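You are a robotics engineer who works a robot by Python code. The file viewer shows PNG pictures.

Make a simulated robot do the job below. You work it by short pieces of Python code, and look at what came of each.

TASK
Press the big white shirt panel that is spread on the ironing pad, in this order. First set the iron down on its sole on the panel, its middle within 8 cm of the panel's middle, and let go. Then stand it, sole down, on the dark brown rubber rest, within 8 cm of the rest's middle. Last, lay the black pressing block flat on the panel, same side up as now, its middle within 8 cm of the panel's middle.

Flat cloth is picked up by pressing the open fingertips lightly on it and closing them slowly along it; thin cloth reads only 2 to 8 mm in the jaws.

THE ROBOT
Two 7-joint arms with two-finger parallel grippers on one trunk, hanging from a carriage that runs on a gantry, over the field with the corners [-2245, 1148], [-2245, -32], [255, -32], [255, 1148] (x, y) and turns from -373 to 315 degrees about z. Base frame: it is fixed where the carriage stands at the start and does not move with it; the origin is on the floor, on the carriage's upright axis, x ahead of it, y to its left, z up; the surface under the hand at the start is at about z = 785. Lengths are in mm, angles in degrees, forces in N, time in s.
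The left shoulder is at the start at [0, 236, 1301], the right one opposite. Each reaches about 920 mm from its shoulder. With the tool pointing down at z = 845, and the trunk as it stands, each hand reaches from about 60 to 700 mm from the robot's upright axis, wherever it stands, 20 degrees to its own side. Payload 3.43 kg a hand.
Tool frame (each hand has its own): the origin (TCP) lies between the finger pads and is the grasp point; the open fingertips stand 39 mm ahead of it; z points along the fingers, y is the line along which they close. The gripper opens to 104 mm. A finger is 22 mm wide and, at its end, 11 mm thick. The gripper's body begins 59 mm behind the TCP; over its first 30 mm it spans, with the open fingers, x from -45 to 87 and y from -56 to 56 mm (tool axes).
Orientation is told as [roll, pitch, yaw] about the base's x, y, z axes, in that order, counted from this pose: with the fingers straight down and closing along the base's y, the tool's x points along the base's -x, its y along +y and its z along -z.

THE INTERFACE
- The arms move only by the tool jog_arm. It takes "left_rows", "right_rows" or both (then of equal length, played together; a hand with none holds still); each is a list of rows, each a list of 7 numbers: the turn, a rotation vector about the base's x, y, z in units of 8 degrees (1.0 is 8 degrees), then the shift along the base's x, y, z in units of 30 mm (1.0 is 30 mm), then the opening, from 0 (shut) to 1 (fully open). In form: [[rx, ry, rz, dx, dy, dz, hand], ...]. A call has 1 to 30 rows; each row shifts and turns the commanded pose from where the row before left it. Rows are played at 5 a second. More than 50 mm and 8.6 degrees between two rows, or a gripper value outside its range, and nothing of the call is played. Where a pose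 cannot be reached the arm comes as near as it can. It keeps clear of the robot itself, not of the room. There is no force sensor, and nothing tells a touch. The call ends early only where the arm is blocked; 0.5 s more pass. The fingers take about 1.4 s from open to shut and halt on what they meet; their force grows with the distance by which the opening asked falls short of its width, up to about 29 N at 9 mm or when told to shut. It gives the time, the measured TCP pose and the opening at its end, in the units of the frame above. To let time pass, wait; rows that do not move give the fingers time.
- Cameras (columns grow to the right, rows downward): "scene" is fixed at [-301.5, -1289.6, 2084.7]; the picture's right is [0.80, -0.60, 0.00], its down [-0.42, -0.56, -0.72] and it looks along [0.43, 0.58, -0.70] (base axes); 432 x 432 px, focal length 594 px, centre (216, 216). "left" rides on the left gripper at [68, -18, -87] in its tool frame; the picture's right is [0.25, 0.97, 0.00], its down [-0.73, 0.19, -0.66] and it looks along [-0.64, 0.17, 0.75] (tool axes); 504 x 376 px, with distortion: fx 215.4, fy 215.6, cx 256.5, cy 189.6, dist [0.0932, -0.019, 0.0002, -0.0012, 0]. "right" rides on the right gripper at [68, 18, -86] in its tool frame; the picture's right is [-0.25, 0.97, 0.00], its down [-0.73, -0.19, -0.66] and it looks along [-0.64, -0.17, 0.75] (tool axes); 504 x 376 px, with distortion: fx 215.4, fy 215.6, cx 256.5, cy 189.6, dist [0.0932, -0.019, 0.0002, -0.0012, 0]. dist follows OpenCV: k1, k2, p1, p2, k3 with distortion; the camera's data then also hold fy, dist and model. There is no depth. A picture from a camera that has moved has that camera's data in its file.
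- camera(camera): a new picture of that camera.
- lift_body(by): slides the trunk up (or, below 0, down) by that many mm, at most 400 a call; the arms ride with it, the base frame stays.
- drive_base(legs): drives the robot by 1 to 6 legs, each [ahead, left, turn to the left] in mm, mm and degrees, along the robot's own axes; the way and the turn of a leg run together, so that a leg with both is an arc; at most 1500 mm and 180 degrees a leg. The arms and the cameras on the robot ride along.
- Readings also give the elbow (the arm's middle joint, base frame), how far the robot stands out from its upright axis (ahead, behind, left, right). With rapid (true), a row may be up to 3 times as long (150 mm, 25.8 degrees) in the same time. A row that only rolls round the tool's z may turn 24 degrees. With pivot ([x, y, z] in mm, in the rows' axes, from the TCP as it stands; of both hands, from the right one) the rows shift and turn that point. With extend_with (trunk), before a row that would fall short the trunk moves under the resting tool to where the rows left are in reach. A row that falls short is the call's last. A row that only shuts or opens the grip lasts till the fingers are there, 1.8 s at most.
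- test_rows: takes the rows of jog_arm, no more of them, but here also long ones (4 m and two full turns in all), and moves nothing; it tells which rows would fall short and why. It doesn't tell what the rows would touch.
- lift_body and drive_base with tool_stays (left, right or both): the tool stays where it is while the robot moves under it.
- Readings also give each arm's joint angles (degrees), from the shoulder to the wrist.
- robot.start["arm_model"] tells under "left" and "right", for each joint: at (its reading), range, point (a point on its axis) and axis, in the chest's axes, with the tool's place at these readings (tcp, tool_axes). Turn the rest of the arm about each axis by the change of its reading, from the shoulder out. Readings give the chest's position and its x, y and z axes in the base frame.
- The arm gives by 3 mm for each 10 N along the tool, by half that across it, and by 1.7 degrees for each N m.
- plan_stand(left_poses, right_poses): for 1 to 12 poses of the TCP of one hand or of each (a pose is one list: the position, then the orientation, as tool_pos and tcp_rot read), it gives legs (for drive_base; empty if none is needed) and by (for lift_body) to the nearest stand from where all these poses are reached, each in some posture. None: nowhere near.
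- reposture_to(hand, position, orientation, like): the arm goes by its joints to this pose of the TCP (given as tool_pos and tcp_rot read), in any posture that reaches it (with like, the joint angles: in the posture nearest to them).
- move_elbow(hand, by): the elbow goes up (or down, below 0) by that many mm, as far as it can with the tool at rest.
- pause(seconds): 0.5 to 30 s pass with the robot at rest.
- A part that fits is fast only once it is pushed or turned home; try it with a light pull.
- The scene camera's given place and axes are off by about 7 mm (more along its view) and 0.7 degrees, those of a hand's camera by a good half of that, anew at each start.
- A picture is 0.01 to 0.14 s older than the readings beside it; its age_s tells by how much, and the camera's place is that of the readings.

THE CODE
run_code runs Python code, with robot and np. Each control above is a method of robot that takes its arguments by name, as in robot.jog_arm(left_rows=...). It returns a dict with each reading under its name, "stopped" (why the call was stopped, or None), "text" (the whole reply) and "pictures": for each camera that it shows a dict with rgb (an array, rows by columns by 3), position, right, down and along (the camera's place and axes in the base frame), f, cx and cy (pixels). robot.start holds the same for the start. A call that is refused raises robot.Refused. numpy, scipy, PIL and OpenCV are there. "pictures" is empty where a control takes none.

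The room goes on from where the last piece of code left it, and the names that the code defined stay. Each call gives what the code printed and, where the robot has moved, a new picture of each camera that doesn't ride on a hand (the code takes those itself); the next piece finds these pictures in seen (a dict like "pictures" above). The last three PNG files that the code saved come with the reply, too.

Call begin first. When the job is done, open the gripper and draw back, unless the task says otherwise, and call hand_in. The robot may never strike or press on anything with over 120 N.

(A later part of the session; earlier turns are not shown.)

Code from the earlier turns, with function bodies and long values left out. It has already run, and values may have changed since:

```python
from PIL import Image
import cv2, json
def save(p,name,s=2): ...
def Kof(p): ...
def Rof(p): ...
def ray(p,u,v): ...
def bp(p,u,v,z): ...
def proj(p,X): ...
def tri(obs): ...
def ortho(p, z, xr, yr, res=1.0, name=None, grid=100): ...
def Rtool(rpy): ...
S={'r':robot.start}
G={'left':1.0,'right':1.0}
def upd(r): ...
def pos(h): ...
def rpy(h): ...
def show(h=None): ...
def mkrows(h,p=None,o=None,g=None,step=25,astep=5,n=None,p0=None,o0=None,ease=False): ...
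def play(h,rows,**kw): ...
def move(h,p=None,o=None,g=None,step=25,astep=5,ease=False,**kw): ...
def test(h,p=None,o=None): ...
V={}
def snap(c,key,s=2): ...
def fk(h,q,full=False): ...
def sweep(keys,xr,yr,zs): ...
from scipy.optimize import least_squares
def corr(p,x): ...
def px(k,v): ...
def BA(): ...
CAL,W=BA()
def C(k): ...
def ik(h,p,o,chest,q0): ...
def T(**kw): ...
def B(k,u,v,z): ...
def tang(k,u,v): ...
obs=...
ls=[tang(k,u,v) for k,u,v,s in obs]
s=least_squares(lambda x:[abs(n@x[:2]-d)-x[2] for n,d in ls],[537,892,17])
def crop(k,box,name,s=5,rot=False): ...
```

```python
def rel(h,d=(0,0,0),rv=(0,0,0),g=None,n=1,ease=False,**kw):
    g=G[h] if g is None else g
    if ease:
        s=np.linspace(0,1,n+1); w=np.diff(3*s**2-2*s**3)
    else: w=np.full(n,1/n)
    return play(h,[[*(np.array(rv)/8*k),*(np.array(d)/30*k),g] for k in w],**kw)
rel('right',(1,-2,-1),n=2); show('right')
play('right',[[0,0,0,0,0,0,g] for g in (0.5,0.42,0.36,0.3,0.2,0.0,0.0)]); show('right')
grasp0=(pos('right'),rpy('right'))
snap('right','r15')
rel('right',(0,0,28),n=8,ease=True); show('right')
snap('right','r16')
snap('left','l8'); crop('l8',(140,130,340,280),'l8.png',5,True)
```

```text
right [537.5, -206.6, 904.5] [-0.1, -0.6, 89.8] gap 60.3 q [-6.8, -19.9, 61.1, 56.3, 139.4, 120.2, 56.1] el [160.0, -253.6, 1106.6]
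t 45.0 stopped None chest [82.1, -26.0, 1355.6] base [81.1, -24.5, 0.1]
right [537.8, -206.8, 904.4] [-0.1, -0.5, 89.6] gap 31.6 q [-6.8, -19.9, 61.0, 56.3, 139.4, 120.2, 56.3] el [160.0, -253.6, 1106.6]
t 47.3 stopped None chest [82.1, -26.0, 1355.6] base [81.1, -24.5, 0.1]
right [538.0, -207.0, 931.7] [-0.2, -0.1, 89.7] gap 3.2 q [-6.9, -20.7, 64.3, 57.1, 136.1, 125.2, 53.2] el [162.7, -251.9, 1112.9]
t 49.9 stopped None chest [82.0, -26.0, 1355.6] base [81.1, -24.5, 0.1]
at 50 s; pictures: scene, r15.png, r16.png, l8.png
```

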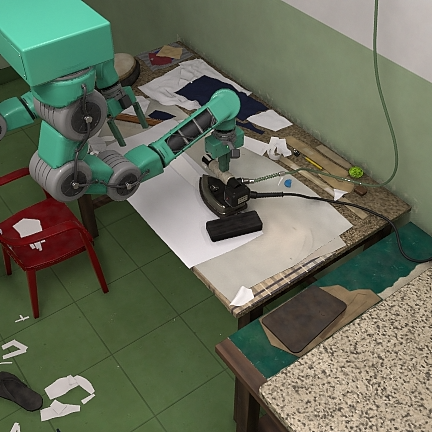

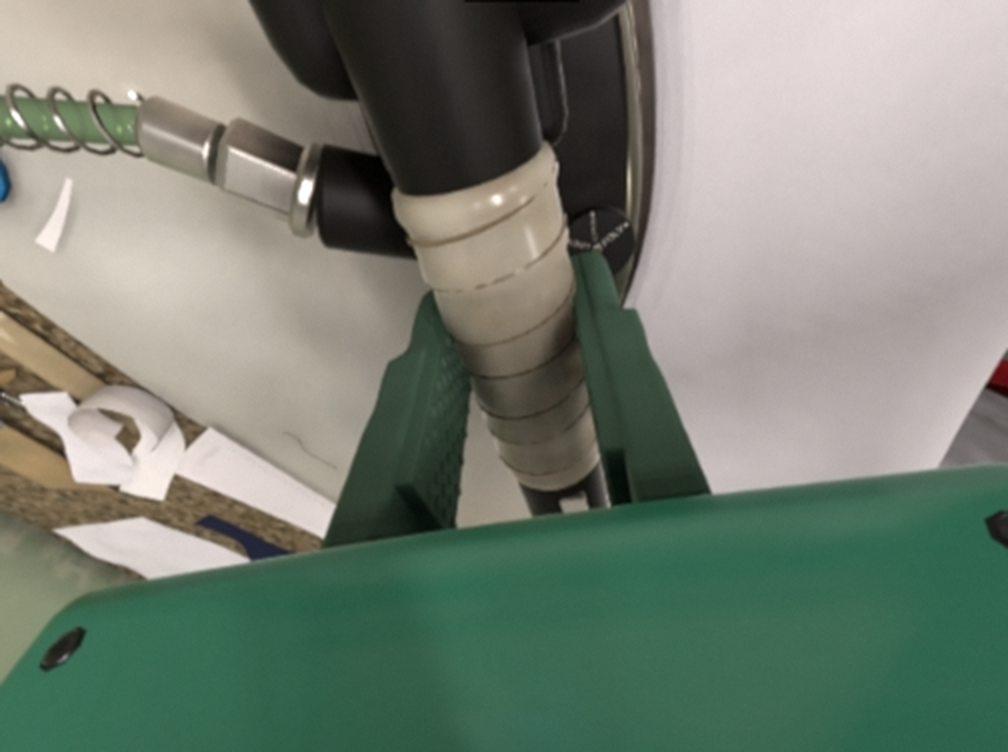

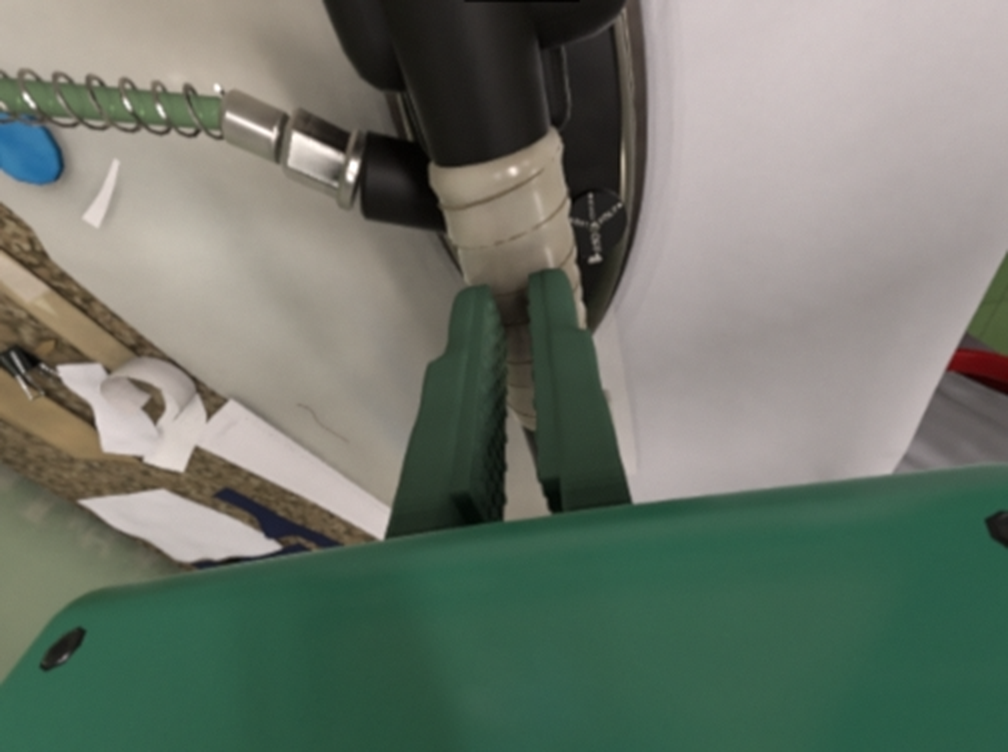

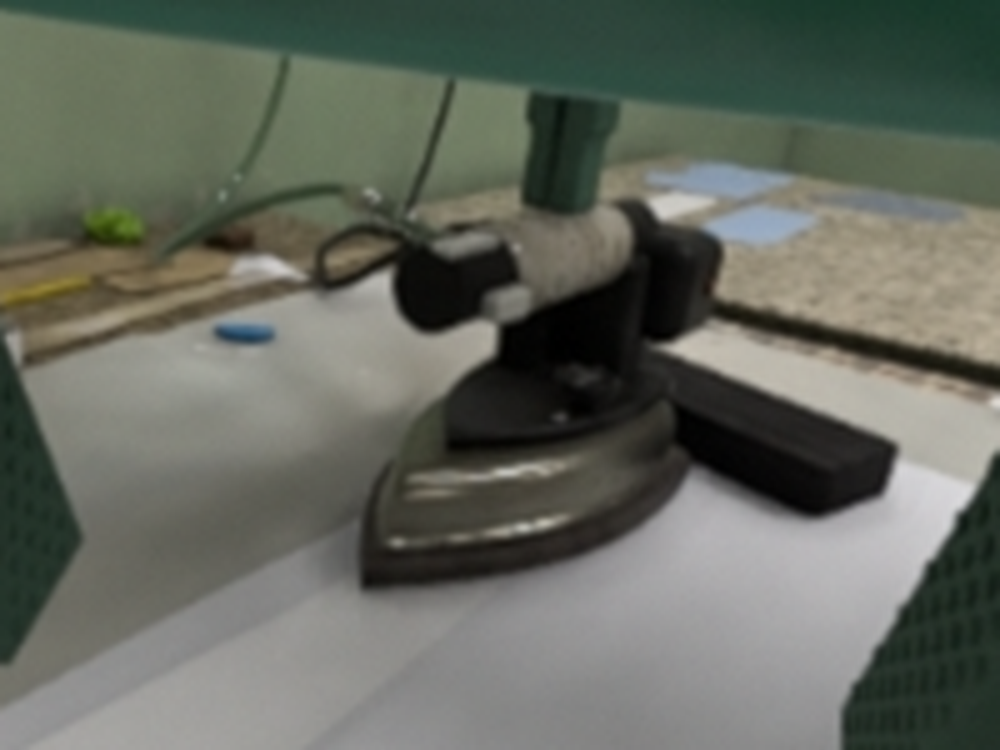

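```python
def totool(p,tp,o):
    A=Rtool(o); q=dict(p); q['position']=A.T@(p['position']-tp)
    for k in ['right','down','along']: q[k]=A.T@p[k]
    return q
ct=totool(C('r16'),pos('right'),rpy('right')); print(ct['position'],ct['along'])
def aty(u,v,y):
    w=ray(ct,*px('r',(u,v))); o=ct['position']; return o+w*(y-o[1])/w[1]
def atx(u,v,x):
    w=ray(ct,*px('r',(u,v))); o=ct['position']; return o+w*(x-o[0])/w[0]
print('open',atx(352,292,11),atx(690,205,11),aty(352,292,-52),aty(690,205,52),aty(380,340,-52),aty(688,272,52))
print('60',atx(411,290,11),atx(616,238,11),aty(411,290,-30),aty(616,238,30))
print('3',atx(490,287,11),atx(529,274,11))
def uncrop(x,y,box=(140,130,340,280),s=5):
    W_=(box[2]-box[0])*s;H_=(box[3]-box[1])*s
    return ((W_-1-x+.5)/s+box[0]-.5,(H_-1-y+.5)/s+box[1]-.5)
def aty_w(k,uv,y):
    p=C(k); w=ray(p,*uv); o=p['position']; return o+w*(y-o[1])/w[1]
print('tips closed',aty_w('l8',uncrop(552,208),-196))
print('tip open',aty_w('l7',uncrop(612,330),-196))
print('strip',aty_w('l8',uncrop(447,248),-114),aty_w('l7',uncrop(447,248),-114))
print(S['r']['text'])
crop('r16',(180,110,340,270),'a.png',6); crop('r15',(180,110,340,270),'b.png',6)
```

```text
[ 67.11  16.5  -88.89] [-0.64 -0.16  0.75]
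open [ 11.   -51.29  35.03] [11.   53.72 38.27] [ 10.41 -52.    36.32] [13.6  52.   32.39] [ -9.32 -52.    36.54] [-6.64 52.   32.5 ]
60 [ 11.   -29.79  27.38] [11.   31.7  29.49] [ 10.75 -30.    27.9 ] [17.26 30.   16.28]
3 [11.   -4.67 18.38] [11.    6.47 20.65]
tips closed [ 533.71 -196.    913.2 ]
tip open [ 499.29 -196.    871.33]
strip [ 532.01 -114.    908.8 ] [ 531.99 -114.    908.72]
t: 49.9
left_tool_pos: [400.4, 114.3, 943.7]
left_tcp_rot: [0.1, -25.7, -70.2]
left_finger_gap: 104.1
left_joint angles: [-1.6, -42.9, 38.1, 110.0, 165.0, 116.3, 76.9]
left_elbow: [-6.0, 212.8, 1074.1]
right_tool_pos: [538.0, -207.0, 931.7]
right_tcp_rot: [-0.2, -0.1, 89.7]
right_finger_gap: 3.2
right_joint angles: [-6.9, -20.7, 64.3, 57.1, 136.1, 125.2, 53.2]
right_elbow: [162.7, -251.9, 1112.9]
right joints allow a turn about the tool's z of: [120.0, -230.0]
trunk travel left (down, up): [-370.0, 270.0]
robot x, y, heading: [81.1, -24.5, 0.1]
stands out: [517.0, 185.0, 309.0, 315.0]
chest position: [82.0, -26.0, 1355.6]
chest axes: [[1.0, -0.0001, 0.0], [0.0001, 1.0, 0.0], [0.0, 0.0, 1.0]]
at 50 s; pictures: a.png, b.png
```

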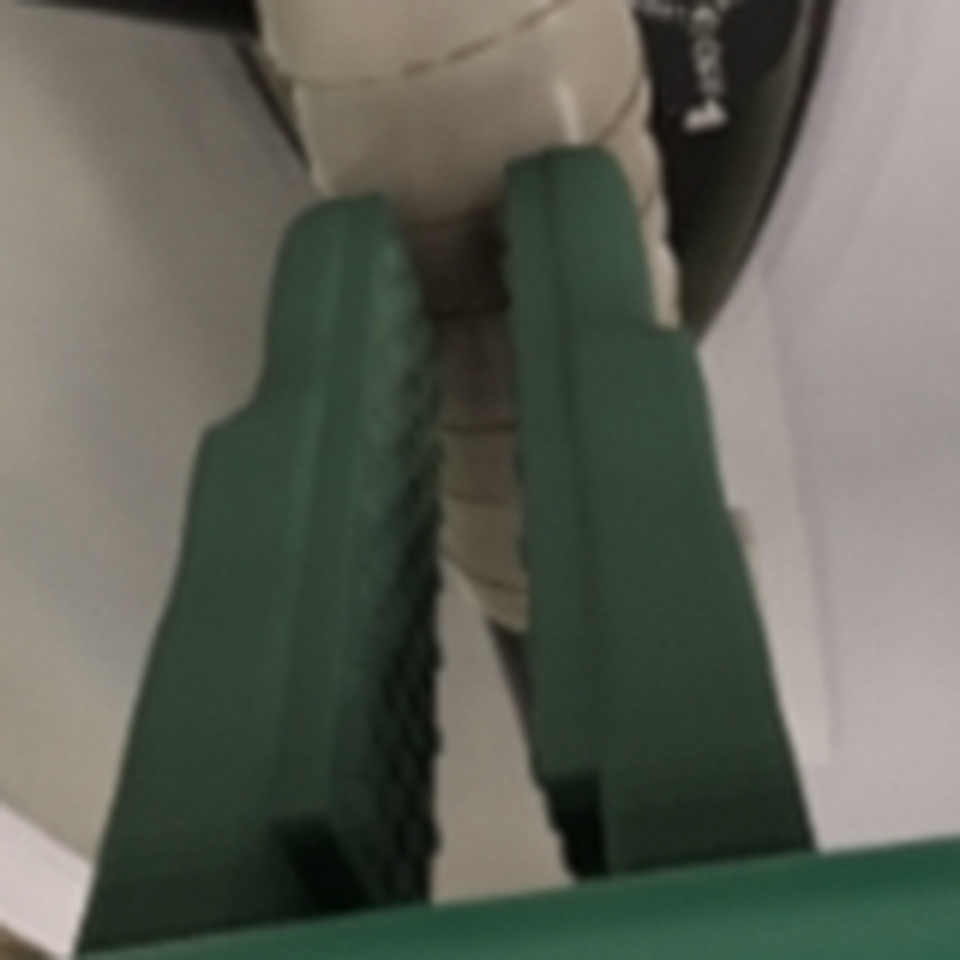

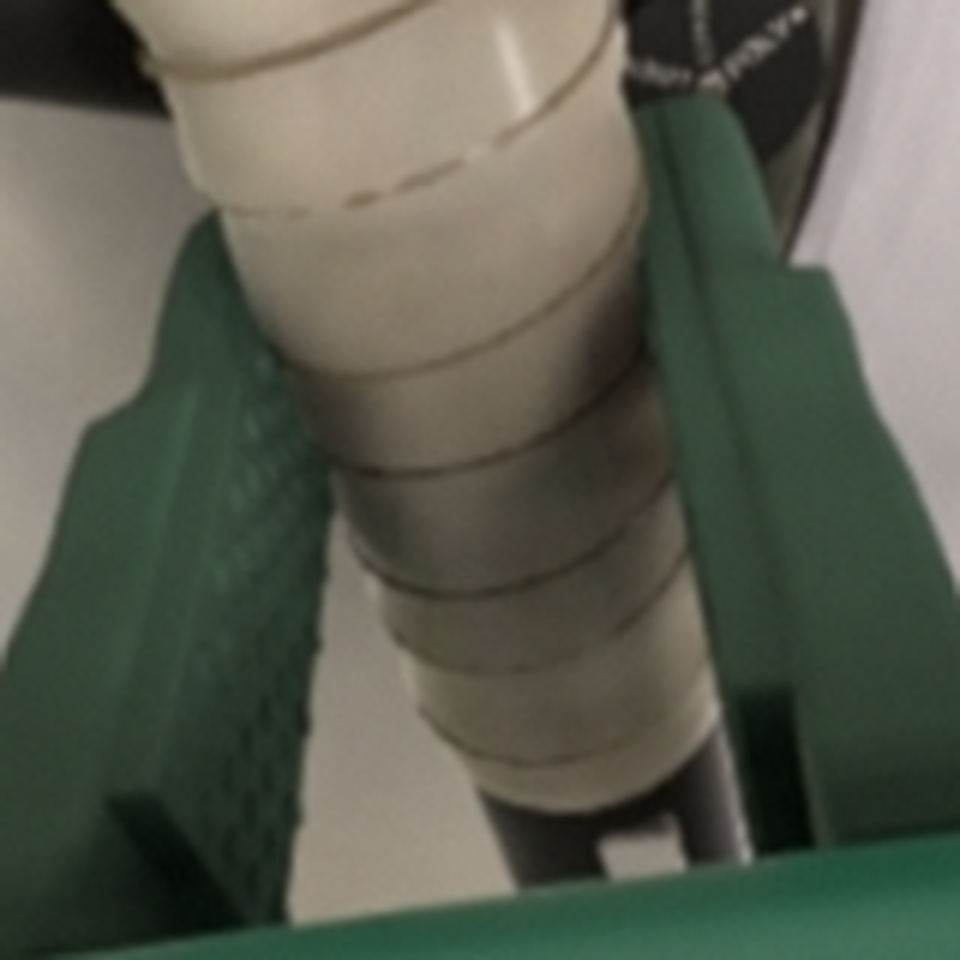

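```python
rel('right',(0,0,15),n=2,g=0.1); rel('right',g=0.55); show('right')
snap('right','r17')
print(B('r17',0,0,0))
move('right',[537.5,-206,889],[0,0,89.7],g=0.55,step=8); show('right')
snap('right','r18')
snap('left','l9'); crop('l9',(140,130,340,280),'l9.png',5,True)
```

```text
right [538.6, -207.2, 946.6] [-0.2, -0.1, 89.7] gap 57.7 q [-6.9, -21.2, 66.1, 57.4, 134.5, 127.9, 51.5] el [164.6, -251.2, 1117.8]
t 52.2 stopped None chest [82.0, -26.0, 1355.6] base [81.1, -24.5, 0.1]
[1384.14 -447.24    0.  ]
right [537.3, -205.4, 888.9] [-0.1, -0.1, 89.7] gap 57.7 q [-6.9, -18.7, 58.0, 56.7, 140.4, 118.0, 57.5] el [160.8, -254.2, 1099.9]
t 54.3 stopped None chest [82.0, -26.0, 1355.6] base [81.1, -24.5, 0.1]
at 54 s; pictures: scene, r17.png, r18.png, l9.png
```

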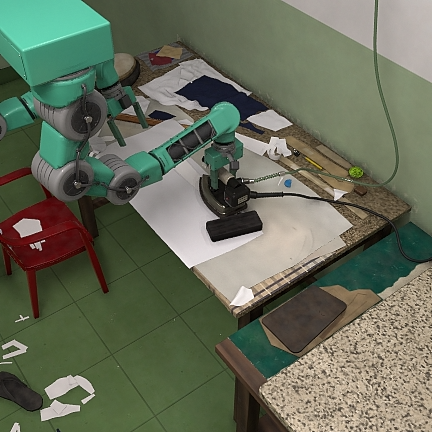

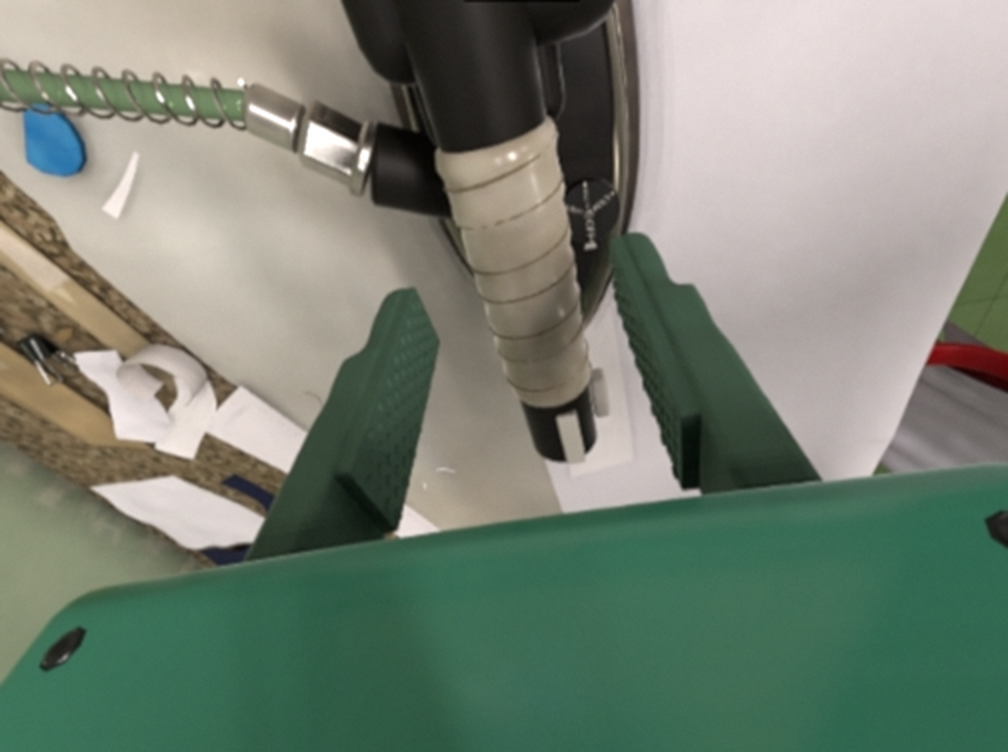

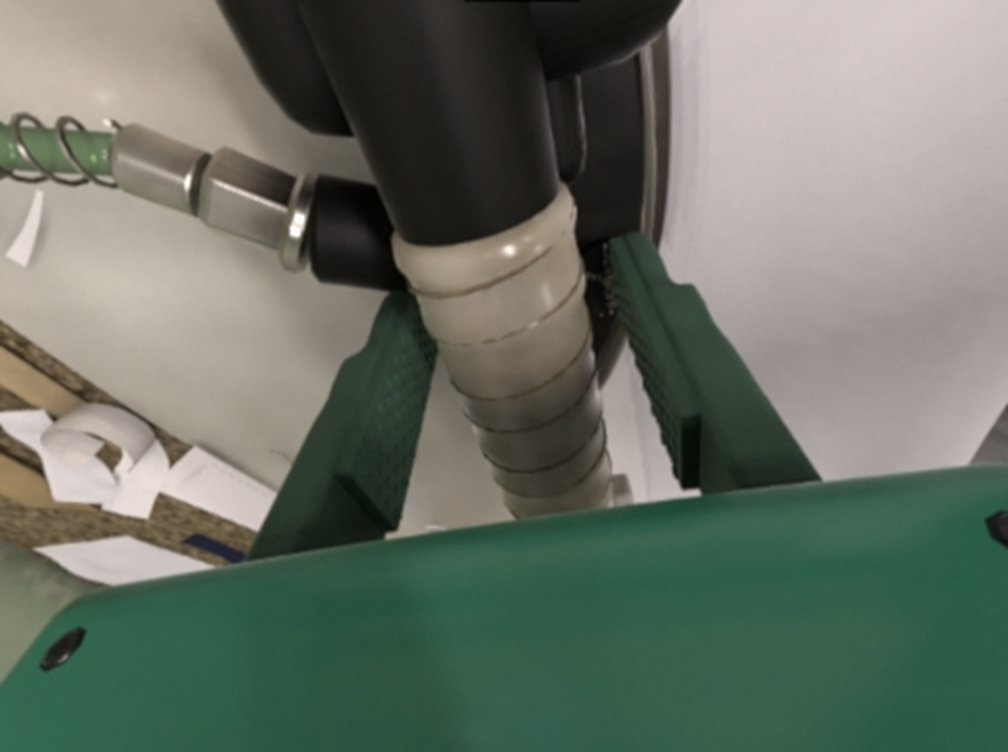

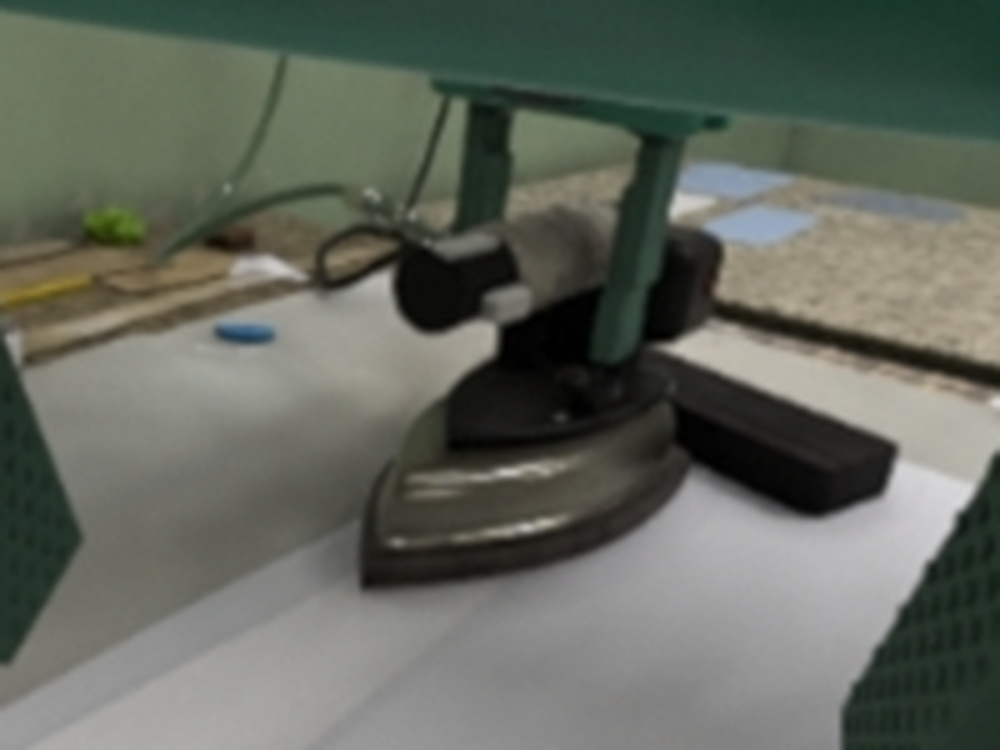

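```python
print(B('r17',567,414,908.5),B('r17',588,210,849),B('r13',556,379,908.5),B('r13',575,187,849))
play('right',[[0,0,0,0,0,0,g] for g in (0.42,0.34,0.25,0.0,0.0,0,0)]); show('right')
grasp0=(pos('right'),rpy('right'))
ims=[];ims2=[]
def mon():
    a=snap('right','rtmp'); b=snap('left','ltmp')
    ims.append(cv2.resize(a['rgb'][20:270,150:350],None,fx=1.5,fy=1.5,interpolation=cv2.INTER_CUBIC))
    ims2.append(cv2.resize(b['rgb'][150:262,185:285][::-1,::-1],None,fx=3,fy=3,interpolation=cv2.INTER_CUBIC))
mon(); V['r19']=V['rtmp']; V['l10']=V['ltmp']
for i in range(4):
    rel('right',(0,0,3),n=2); print(pos('right'),rpy('right'),S['r']['right_finger_gap'],S['r']['t']); mon()
import os
for f in ['rtmp.png','ltmp.png']: os.remove(f)
Image.fromarray(np.vstack([np.hstack(ims),np.hstack(ims2)])).save('m.png')
```

```text
[ 532.09 -142.67  908.5 ] [ 508.01 -200.48  849.  ] [ 533.69 -145.12  908.5 ] [ 509.81 -202.67  849.  ]
right [535.2, -205.1, 888.9] [0.2, 0.1, 89.4] gap 31.8 q [-7.1, -19.1, 59.3, 55.2, 140.6, 117.4, 58.2] el [158.9, -253.3, 1106.1]
t 56.9 stopped None chest [81.6, -27.3, 1358.3] base [81.1, -24.5, 0.1]
[ 534.  -206.1  888.9] [ 0.2 -0.2 89.4] 31.8 57.8
[ 534.1 -206.   889.1] [ 0.2 -0.2 89.4] 31.8 58.3
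[ 534.5 -203.8  891. ] [ 0.3 -0.1 89.6] 31.6 59.1
[ 533.6 -203.9  894.4] [ 0.3 -0.2 89.6] 31.6 59.9
at 60 s; pictures: scene, m.png
```

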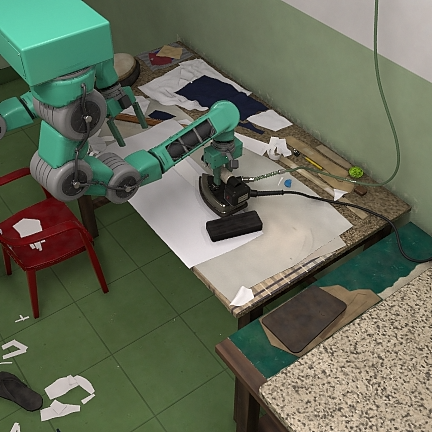

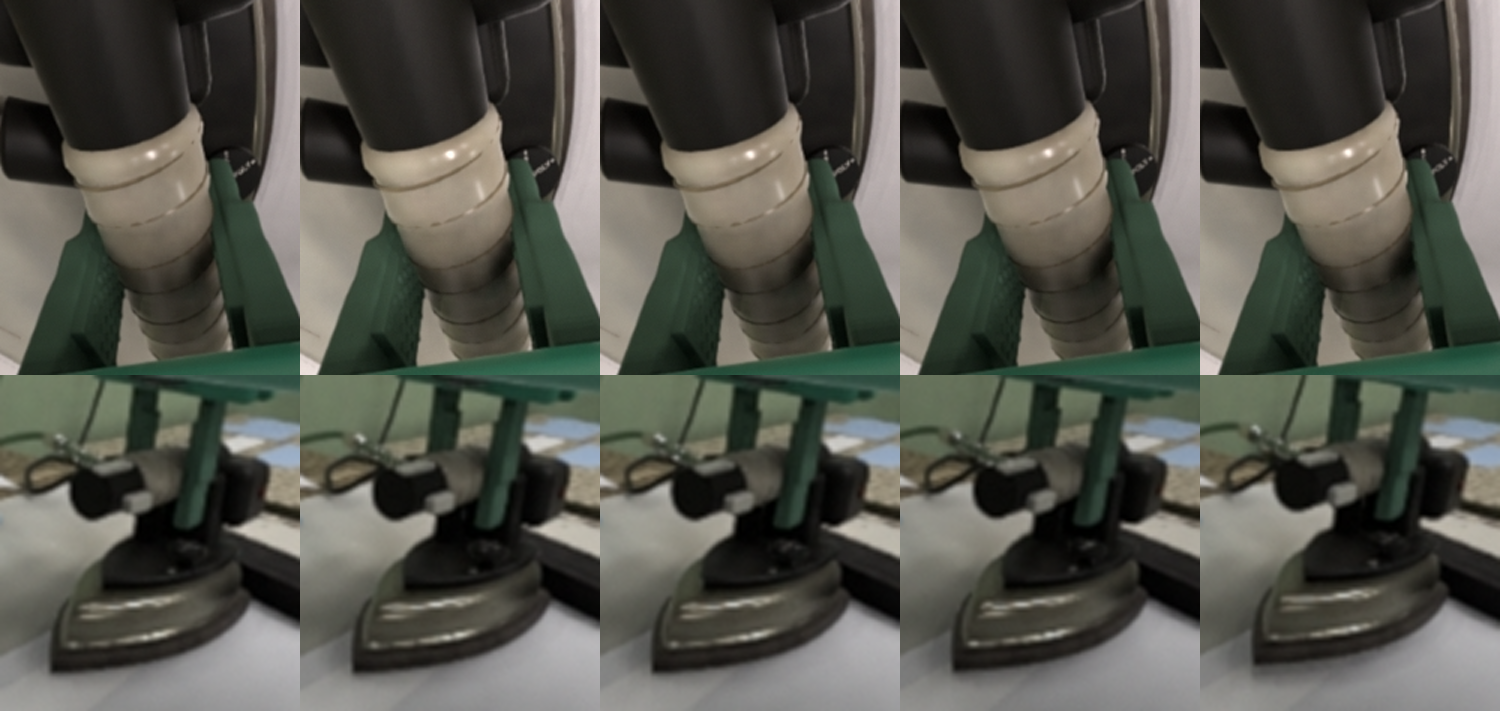

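```python
ims=ims[:1];ims2=ims2[:1]
for i in range(2):
    rel('right',(0,0,4),n=3); print(pos('right'),rpy('right'),S['r']['right_finger_gap'],S['r']['t']); mon()
for i in range(2):
    upd(robot.pause(seconds=2)); print(pos('right'),rpy('right'),S['r']['right_finger_gap'],S['r']['t']); mon()
for f in ['rtmp.png','ltmp.png']: os.remove(f)
Image.fromarray(np.vstack([np.hstack(ims),np.hstack(ims2)])).save('m.png')
```

```text
[ 534.  -206.1  903.2] [ 0.3 -0.3 89.6] 31.6 61.0
[ 536.9 -207.   908.7] [ 0.3 -0.2 89.6] 31.6 63.0
[ 536.5 -206.9  908.4] [ 0.3 -0.3 89.6] 31.6 65.2
[ 536.5 -206.9  908.4] [ 0.3 -0.3 89.6] 31.6 67.2
at 67 s; pictures: scene, m.png
```

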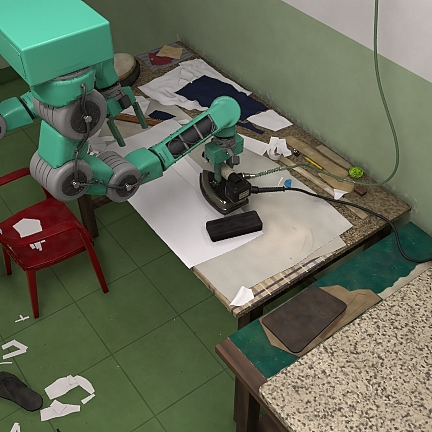

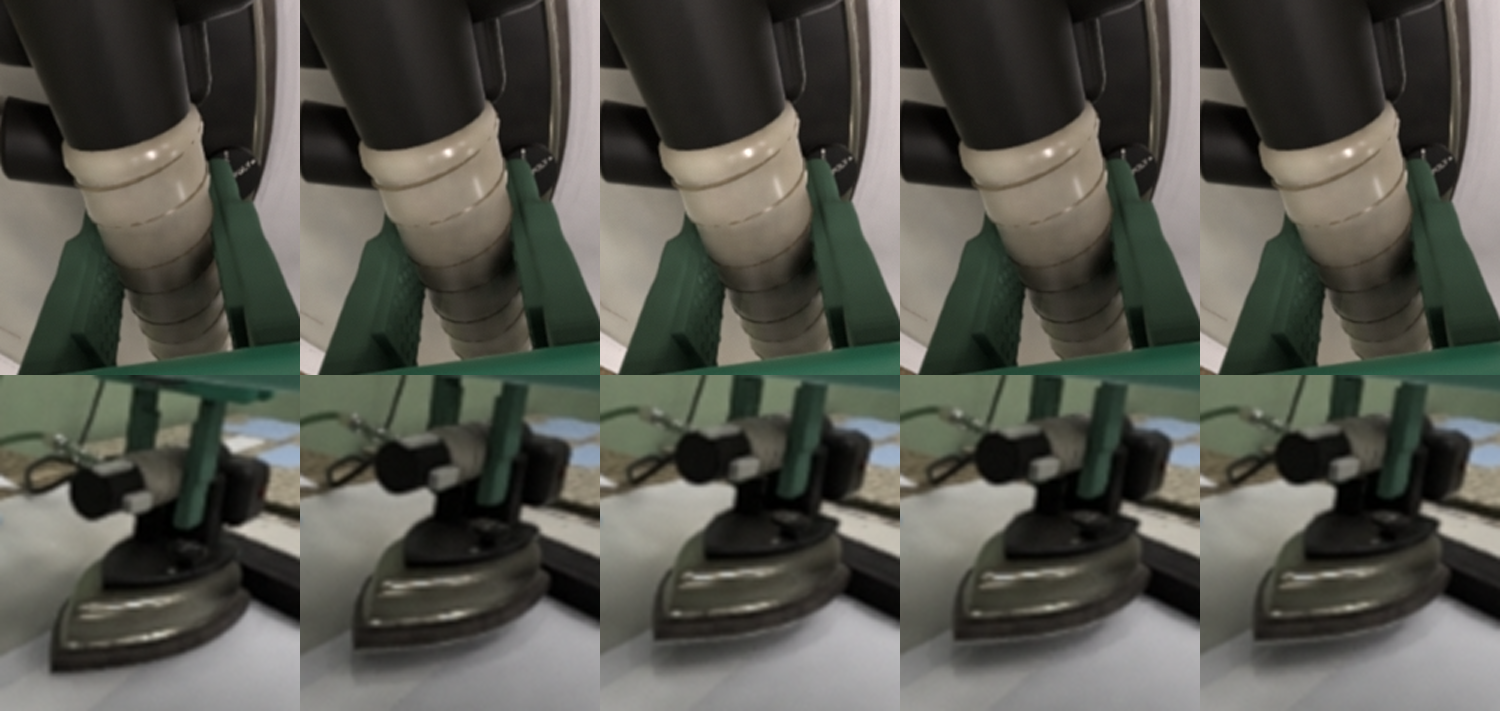

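```python
move('right',[536.5,-200,935],None,step=5,ease=True); show('right')
move('left',[400,250,975],[0,-24,-80],step=15); show()
move('right',[490,-140,935],None,step=8,ease=True); show('right')
snap('right','r20'); snap('left','l11')
```

```text
right [537.3, -198.8, 934.2] [0.4, -0.2, 89.5] gap 31.6 q [-7.8, -20.2, 64.5, 56.3, 135.9, 126.0, 53.7] el [167.3, -250.7, 1116.1]
t 69.5 stopped None chest [80.7, -25.0, 1357.6] base [81.1, -24.5, 0.1]
left [400.2, 250.0, 975.5] [0.1, -24.2, -80.0] gap 104.1 q [22.5, -41.0, 51.7, 98.3, 146.3, 147.0, 27.3] el [46.7, 194.0, 1084.4]
right [536.9, -199.3, 934.1] [0.4, -0.2, 89.5] gap 31.6 q [-7.7, -20.3, 64.6, 56.4, 135.9, 126.0, 53.7] el [167.3, -250.7, 1116.1]
t 71.9 stopped None chest [80.6, -25.1, 1357.6] base [81.1, -24.5, 0.1]
right [489.3, -139.8, 936.7] [0.2, -0.2, 89.8] gap 31.6 q [-16.5, -28.6, 65.7, 65.0, 134.6, 127.8, 61.1] el [131.7, -246.5, 1112.0]
t 75.6 stopped None chest [80.7, -25.2, 1357.6] base [81.1, -24.5, 0.1]
at 76 s; pictures: scene, r20.png, l11.png
```

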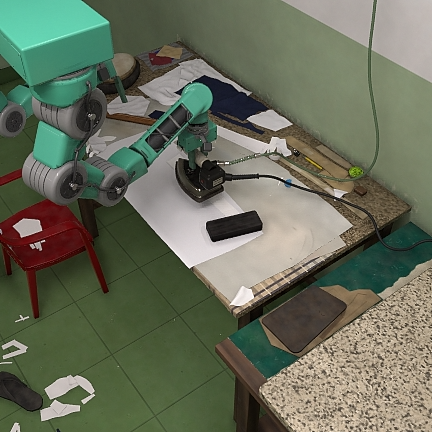

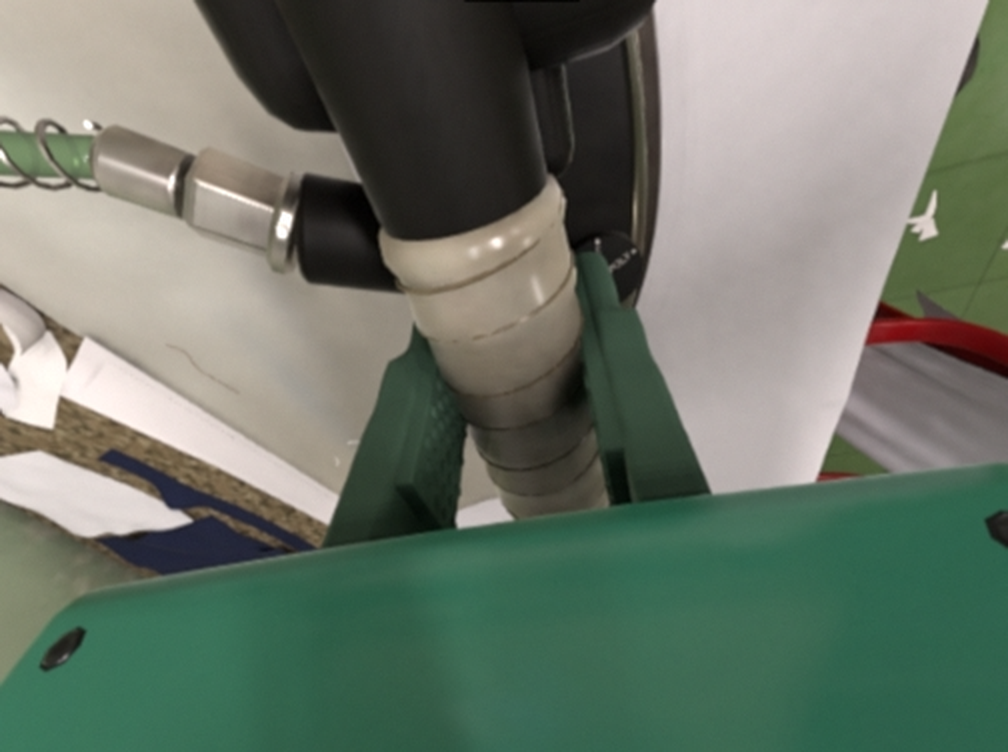

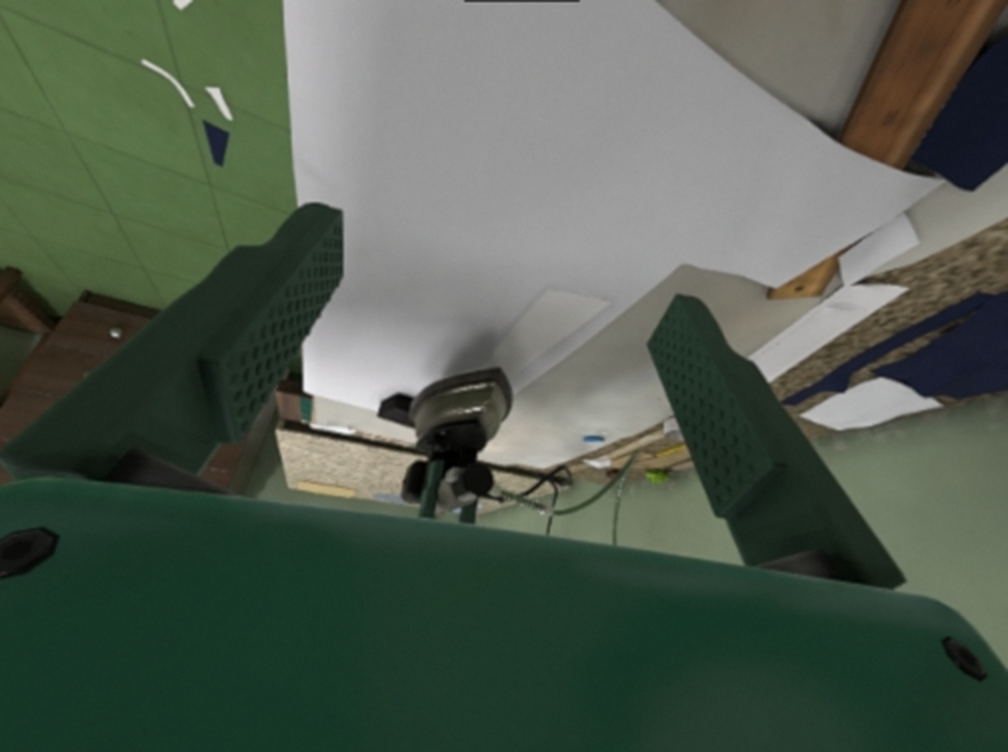

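```python
move('right',[440,-80,930],None,step=8,ease=True); show('right')
move('right',[440,-80,900],None,step=5,ease=True); show('right')
snap('right','r21'); snap('left','l12'); snap('scene','s4',3)
```

```text
right [440.4, -81.4, 930.2] [0.1, -0.1, 89.8] gap 31.6 q [-26.7, -34.3, 66.2, 69.9, 134.8, 127.3, 71.5] el [105.9, -248.6, 1102.2]
t 79.8 stopped None chest [80.6, -25.9, 1355.5] base [81.1, -24.5, 0.1]
right [442.0, -78.8, 900.7] [0.0, -0.1, 89.9] gap 31.6 q [-27.0, -32.4, 61.8, 69.1, 137.9, 122.0, 75.0] el [104.2, -249.7, 1097.2]
t 82.4 stopped None chest [80.6, -25.9, 1355.5] base [81.1, -24.5, 0.1]
at 82 s; pictures: scene, r21.png, l12.png, s4.png
```

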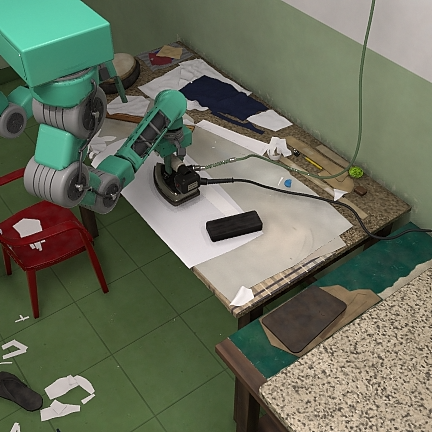

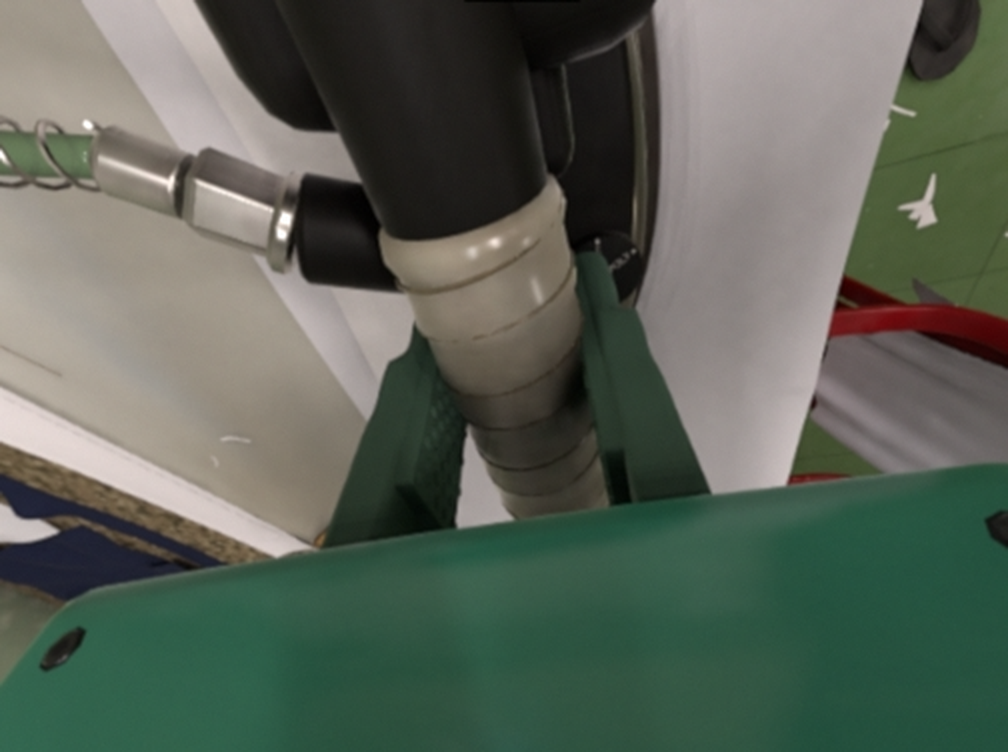

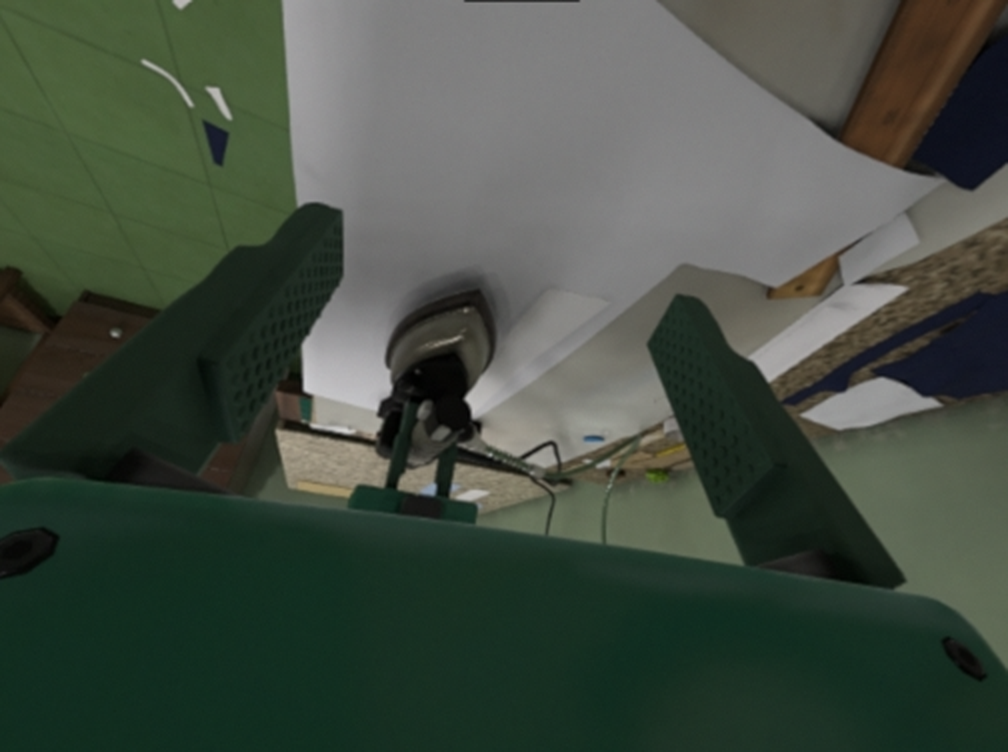

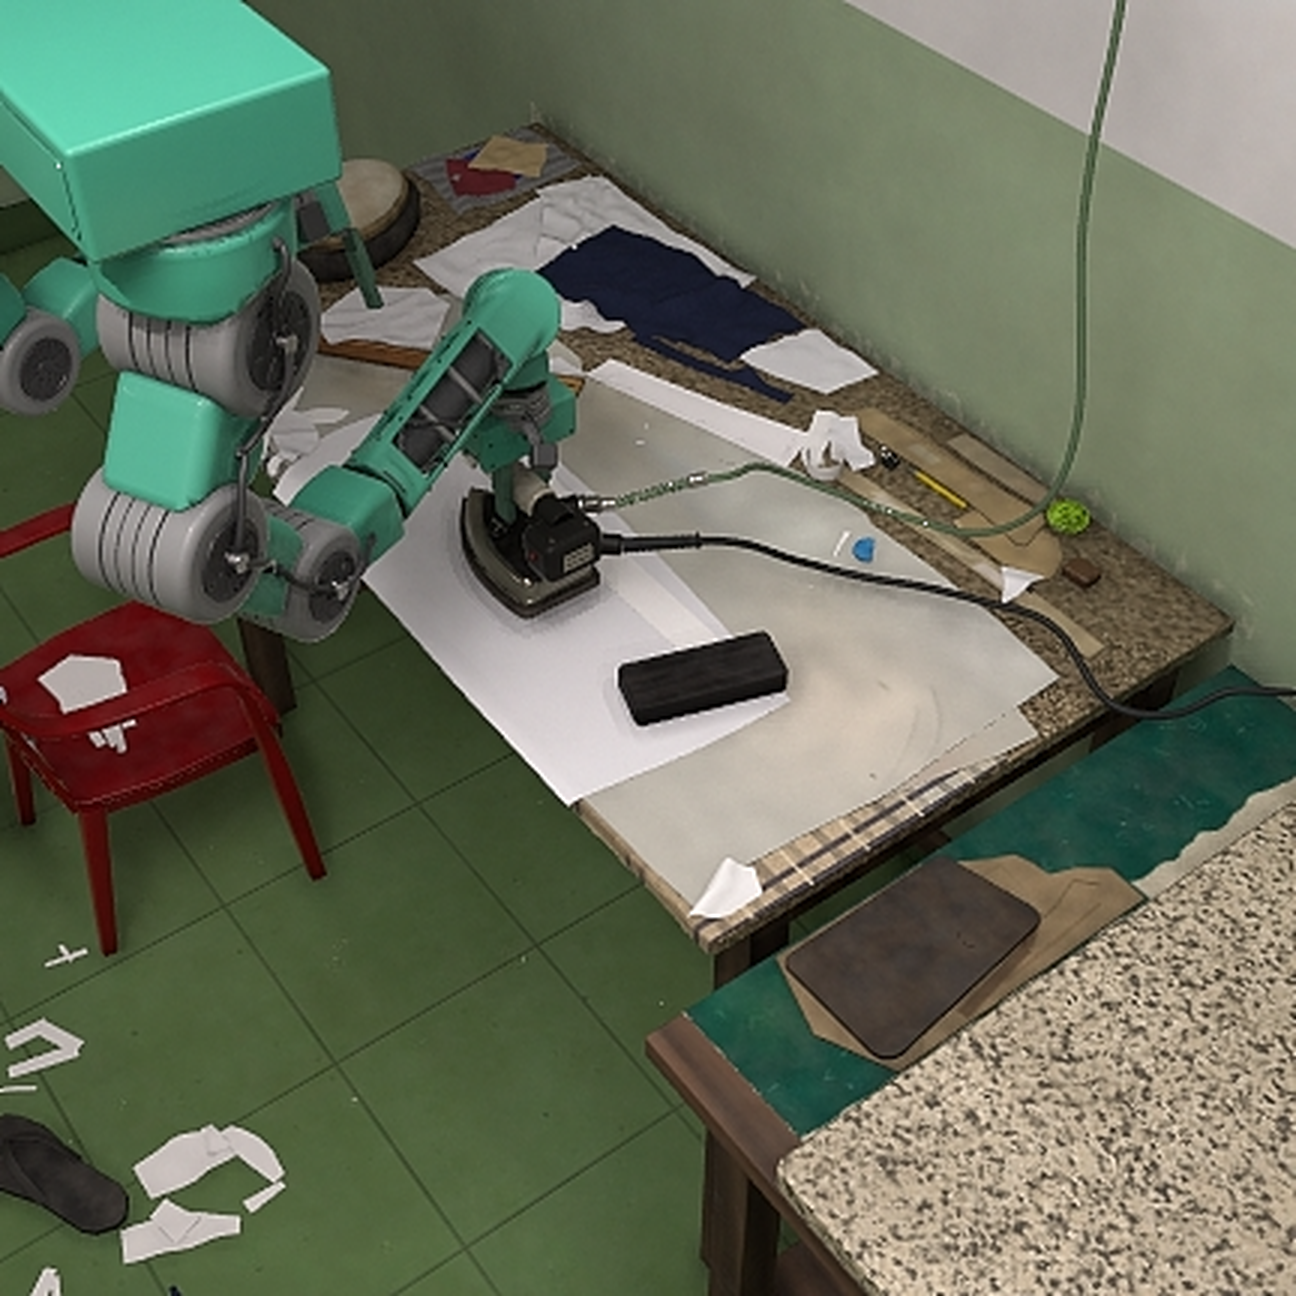

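```python
for d in (5,4,3,3,3):
    rel('right',(0,0,-d),n=3); print(pos('right'),rpy('right'),S['r']['right_finger_gap'],S['r']['t'])
snap('right','r22'); snap('left','l13'); crop('l13',(140,110,340,260),'l13.png',5,True)
```

```text
[439.4 -78.9 895.4] [ 0.  -0.1 89.9] 31.6 83.4
[440.  -80.2 891.3] [ 0.  -0.1 89.9] 31.6 84.3
[439.5 -78.  889.3] [ 0.1 -0.1 89.9] 31.6 85.0
[441.1 -77.7 889.7] [ 0.3 -0.2 89.8] 31.6 85.7
[441.5 -77.4 889.6] [ 0.3 -0.2 89.8] 31.6 86.4
at 86 s; pictures: scene, r22.png, l13.png
```

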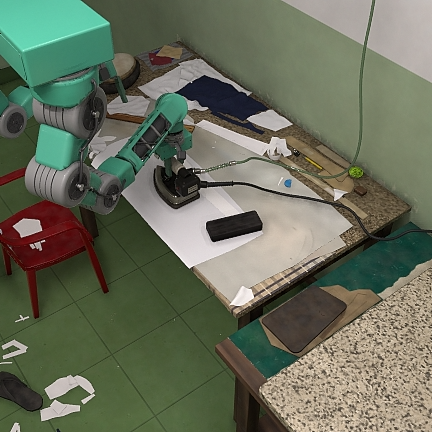

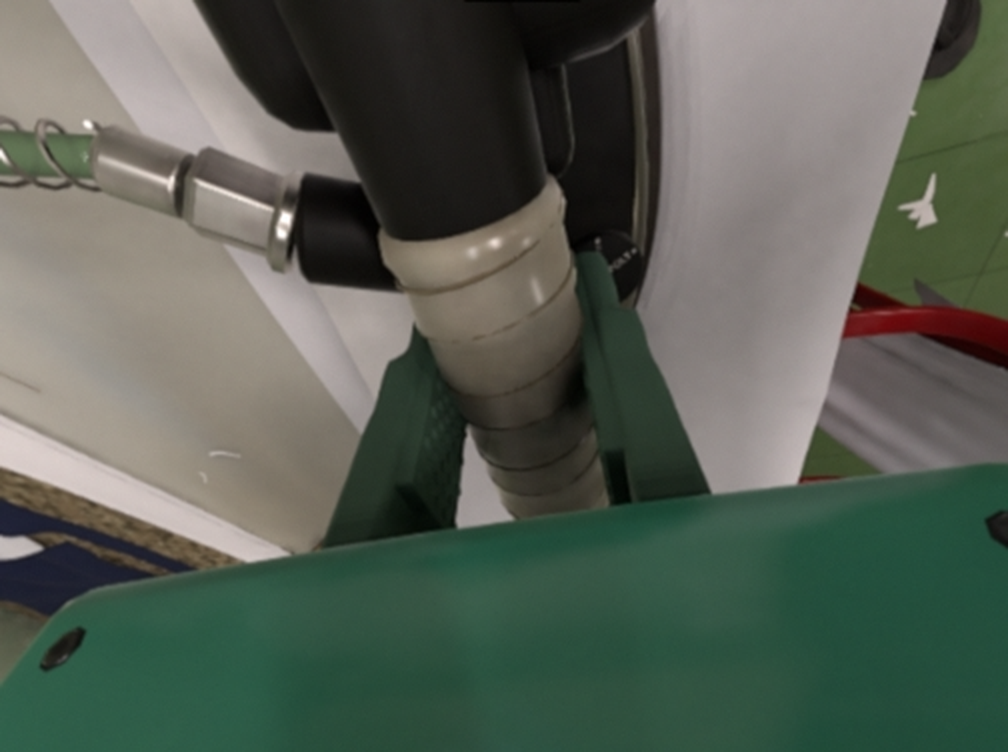

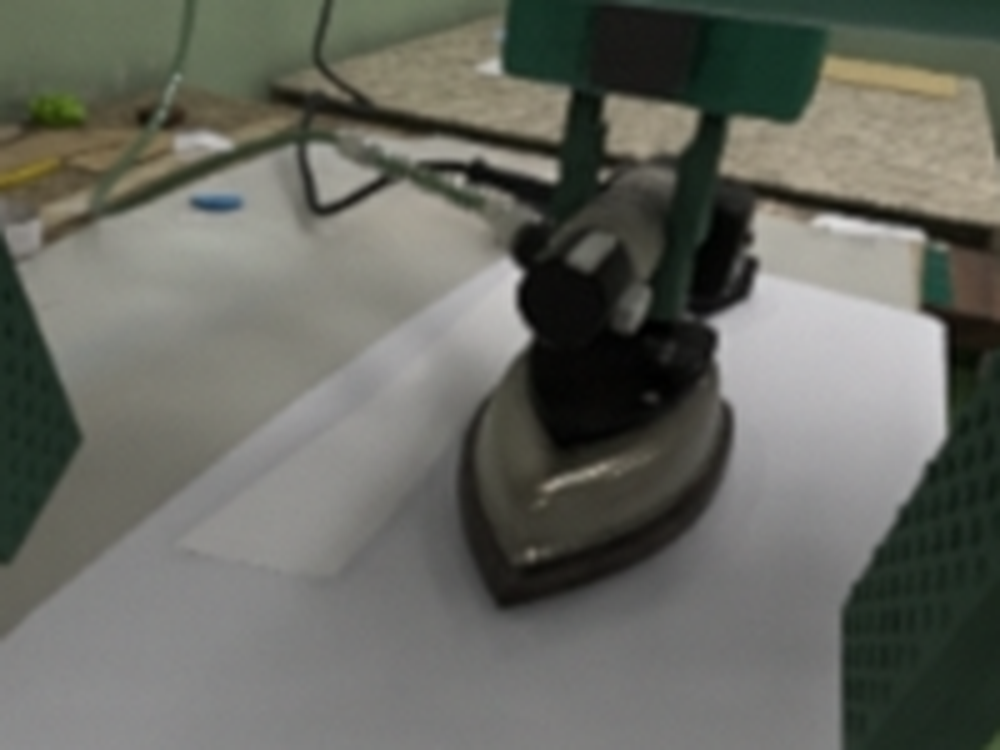

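```python
set1=(pos('right'),rpy('right'))
play('right',[[0,0,0,0,0,0,g] for g in (0.3,0.4,0.55)]); show('right')
snap('right','r23')
rel('right',(0,0,115),n=8,ease=True); show('right')
upd(robot.pause(seconds=2))
snap('right','r24'); snap('left','l14'); snap('scene','s5',3)
ortho(C('r24'),893,(370,530),(-170,40),0.25,'b.png',20)
```

```text
right [440.7, -79.4, 882.7] [0.1, -0.4, 90.0] gap 57.7 q [-26.9, -31.5, 59.2, 68.8, 140.1, 118.8, 76.8] el [100.8, -250.3, 1093.0]
t 88.8 stopped None chest [80.8, -27.9, 1355.1] base [81.1, -24.5, 0.1]
right [439.7, -78.5, 996.5] [0.2, -0.3, 89.8] gap 57.2 q [-27.0, -36.3, 74.4, 70.7, 126.6, 139.7, 63.6] el [111.5, -247.8, 1121.9]
t 90.8 stopped None chest [81.4, -26.3, 1359.4] base [81.1, -24.5, 0.1]
at 93 s; pictures: scene, l14.png, s5.png, b.png
```

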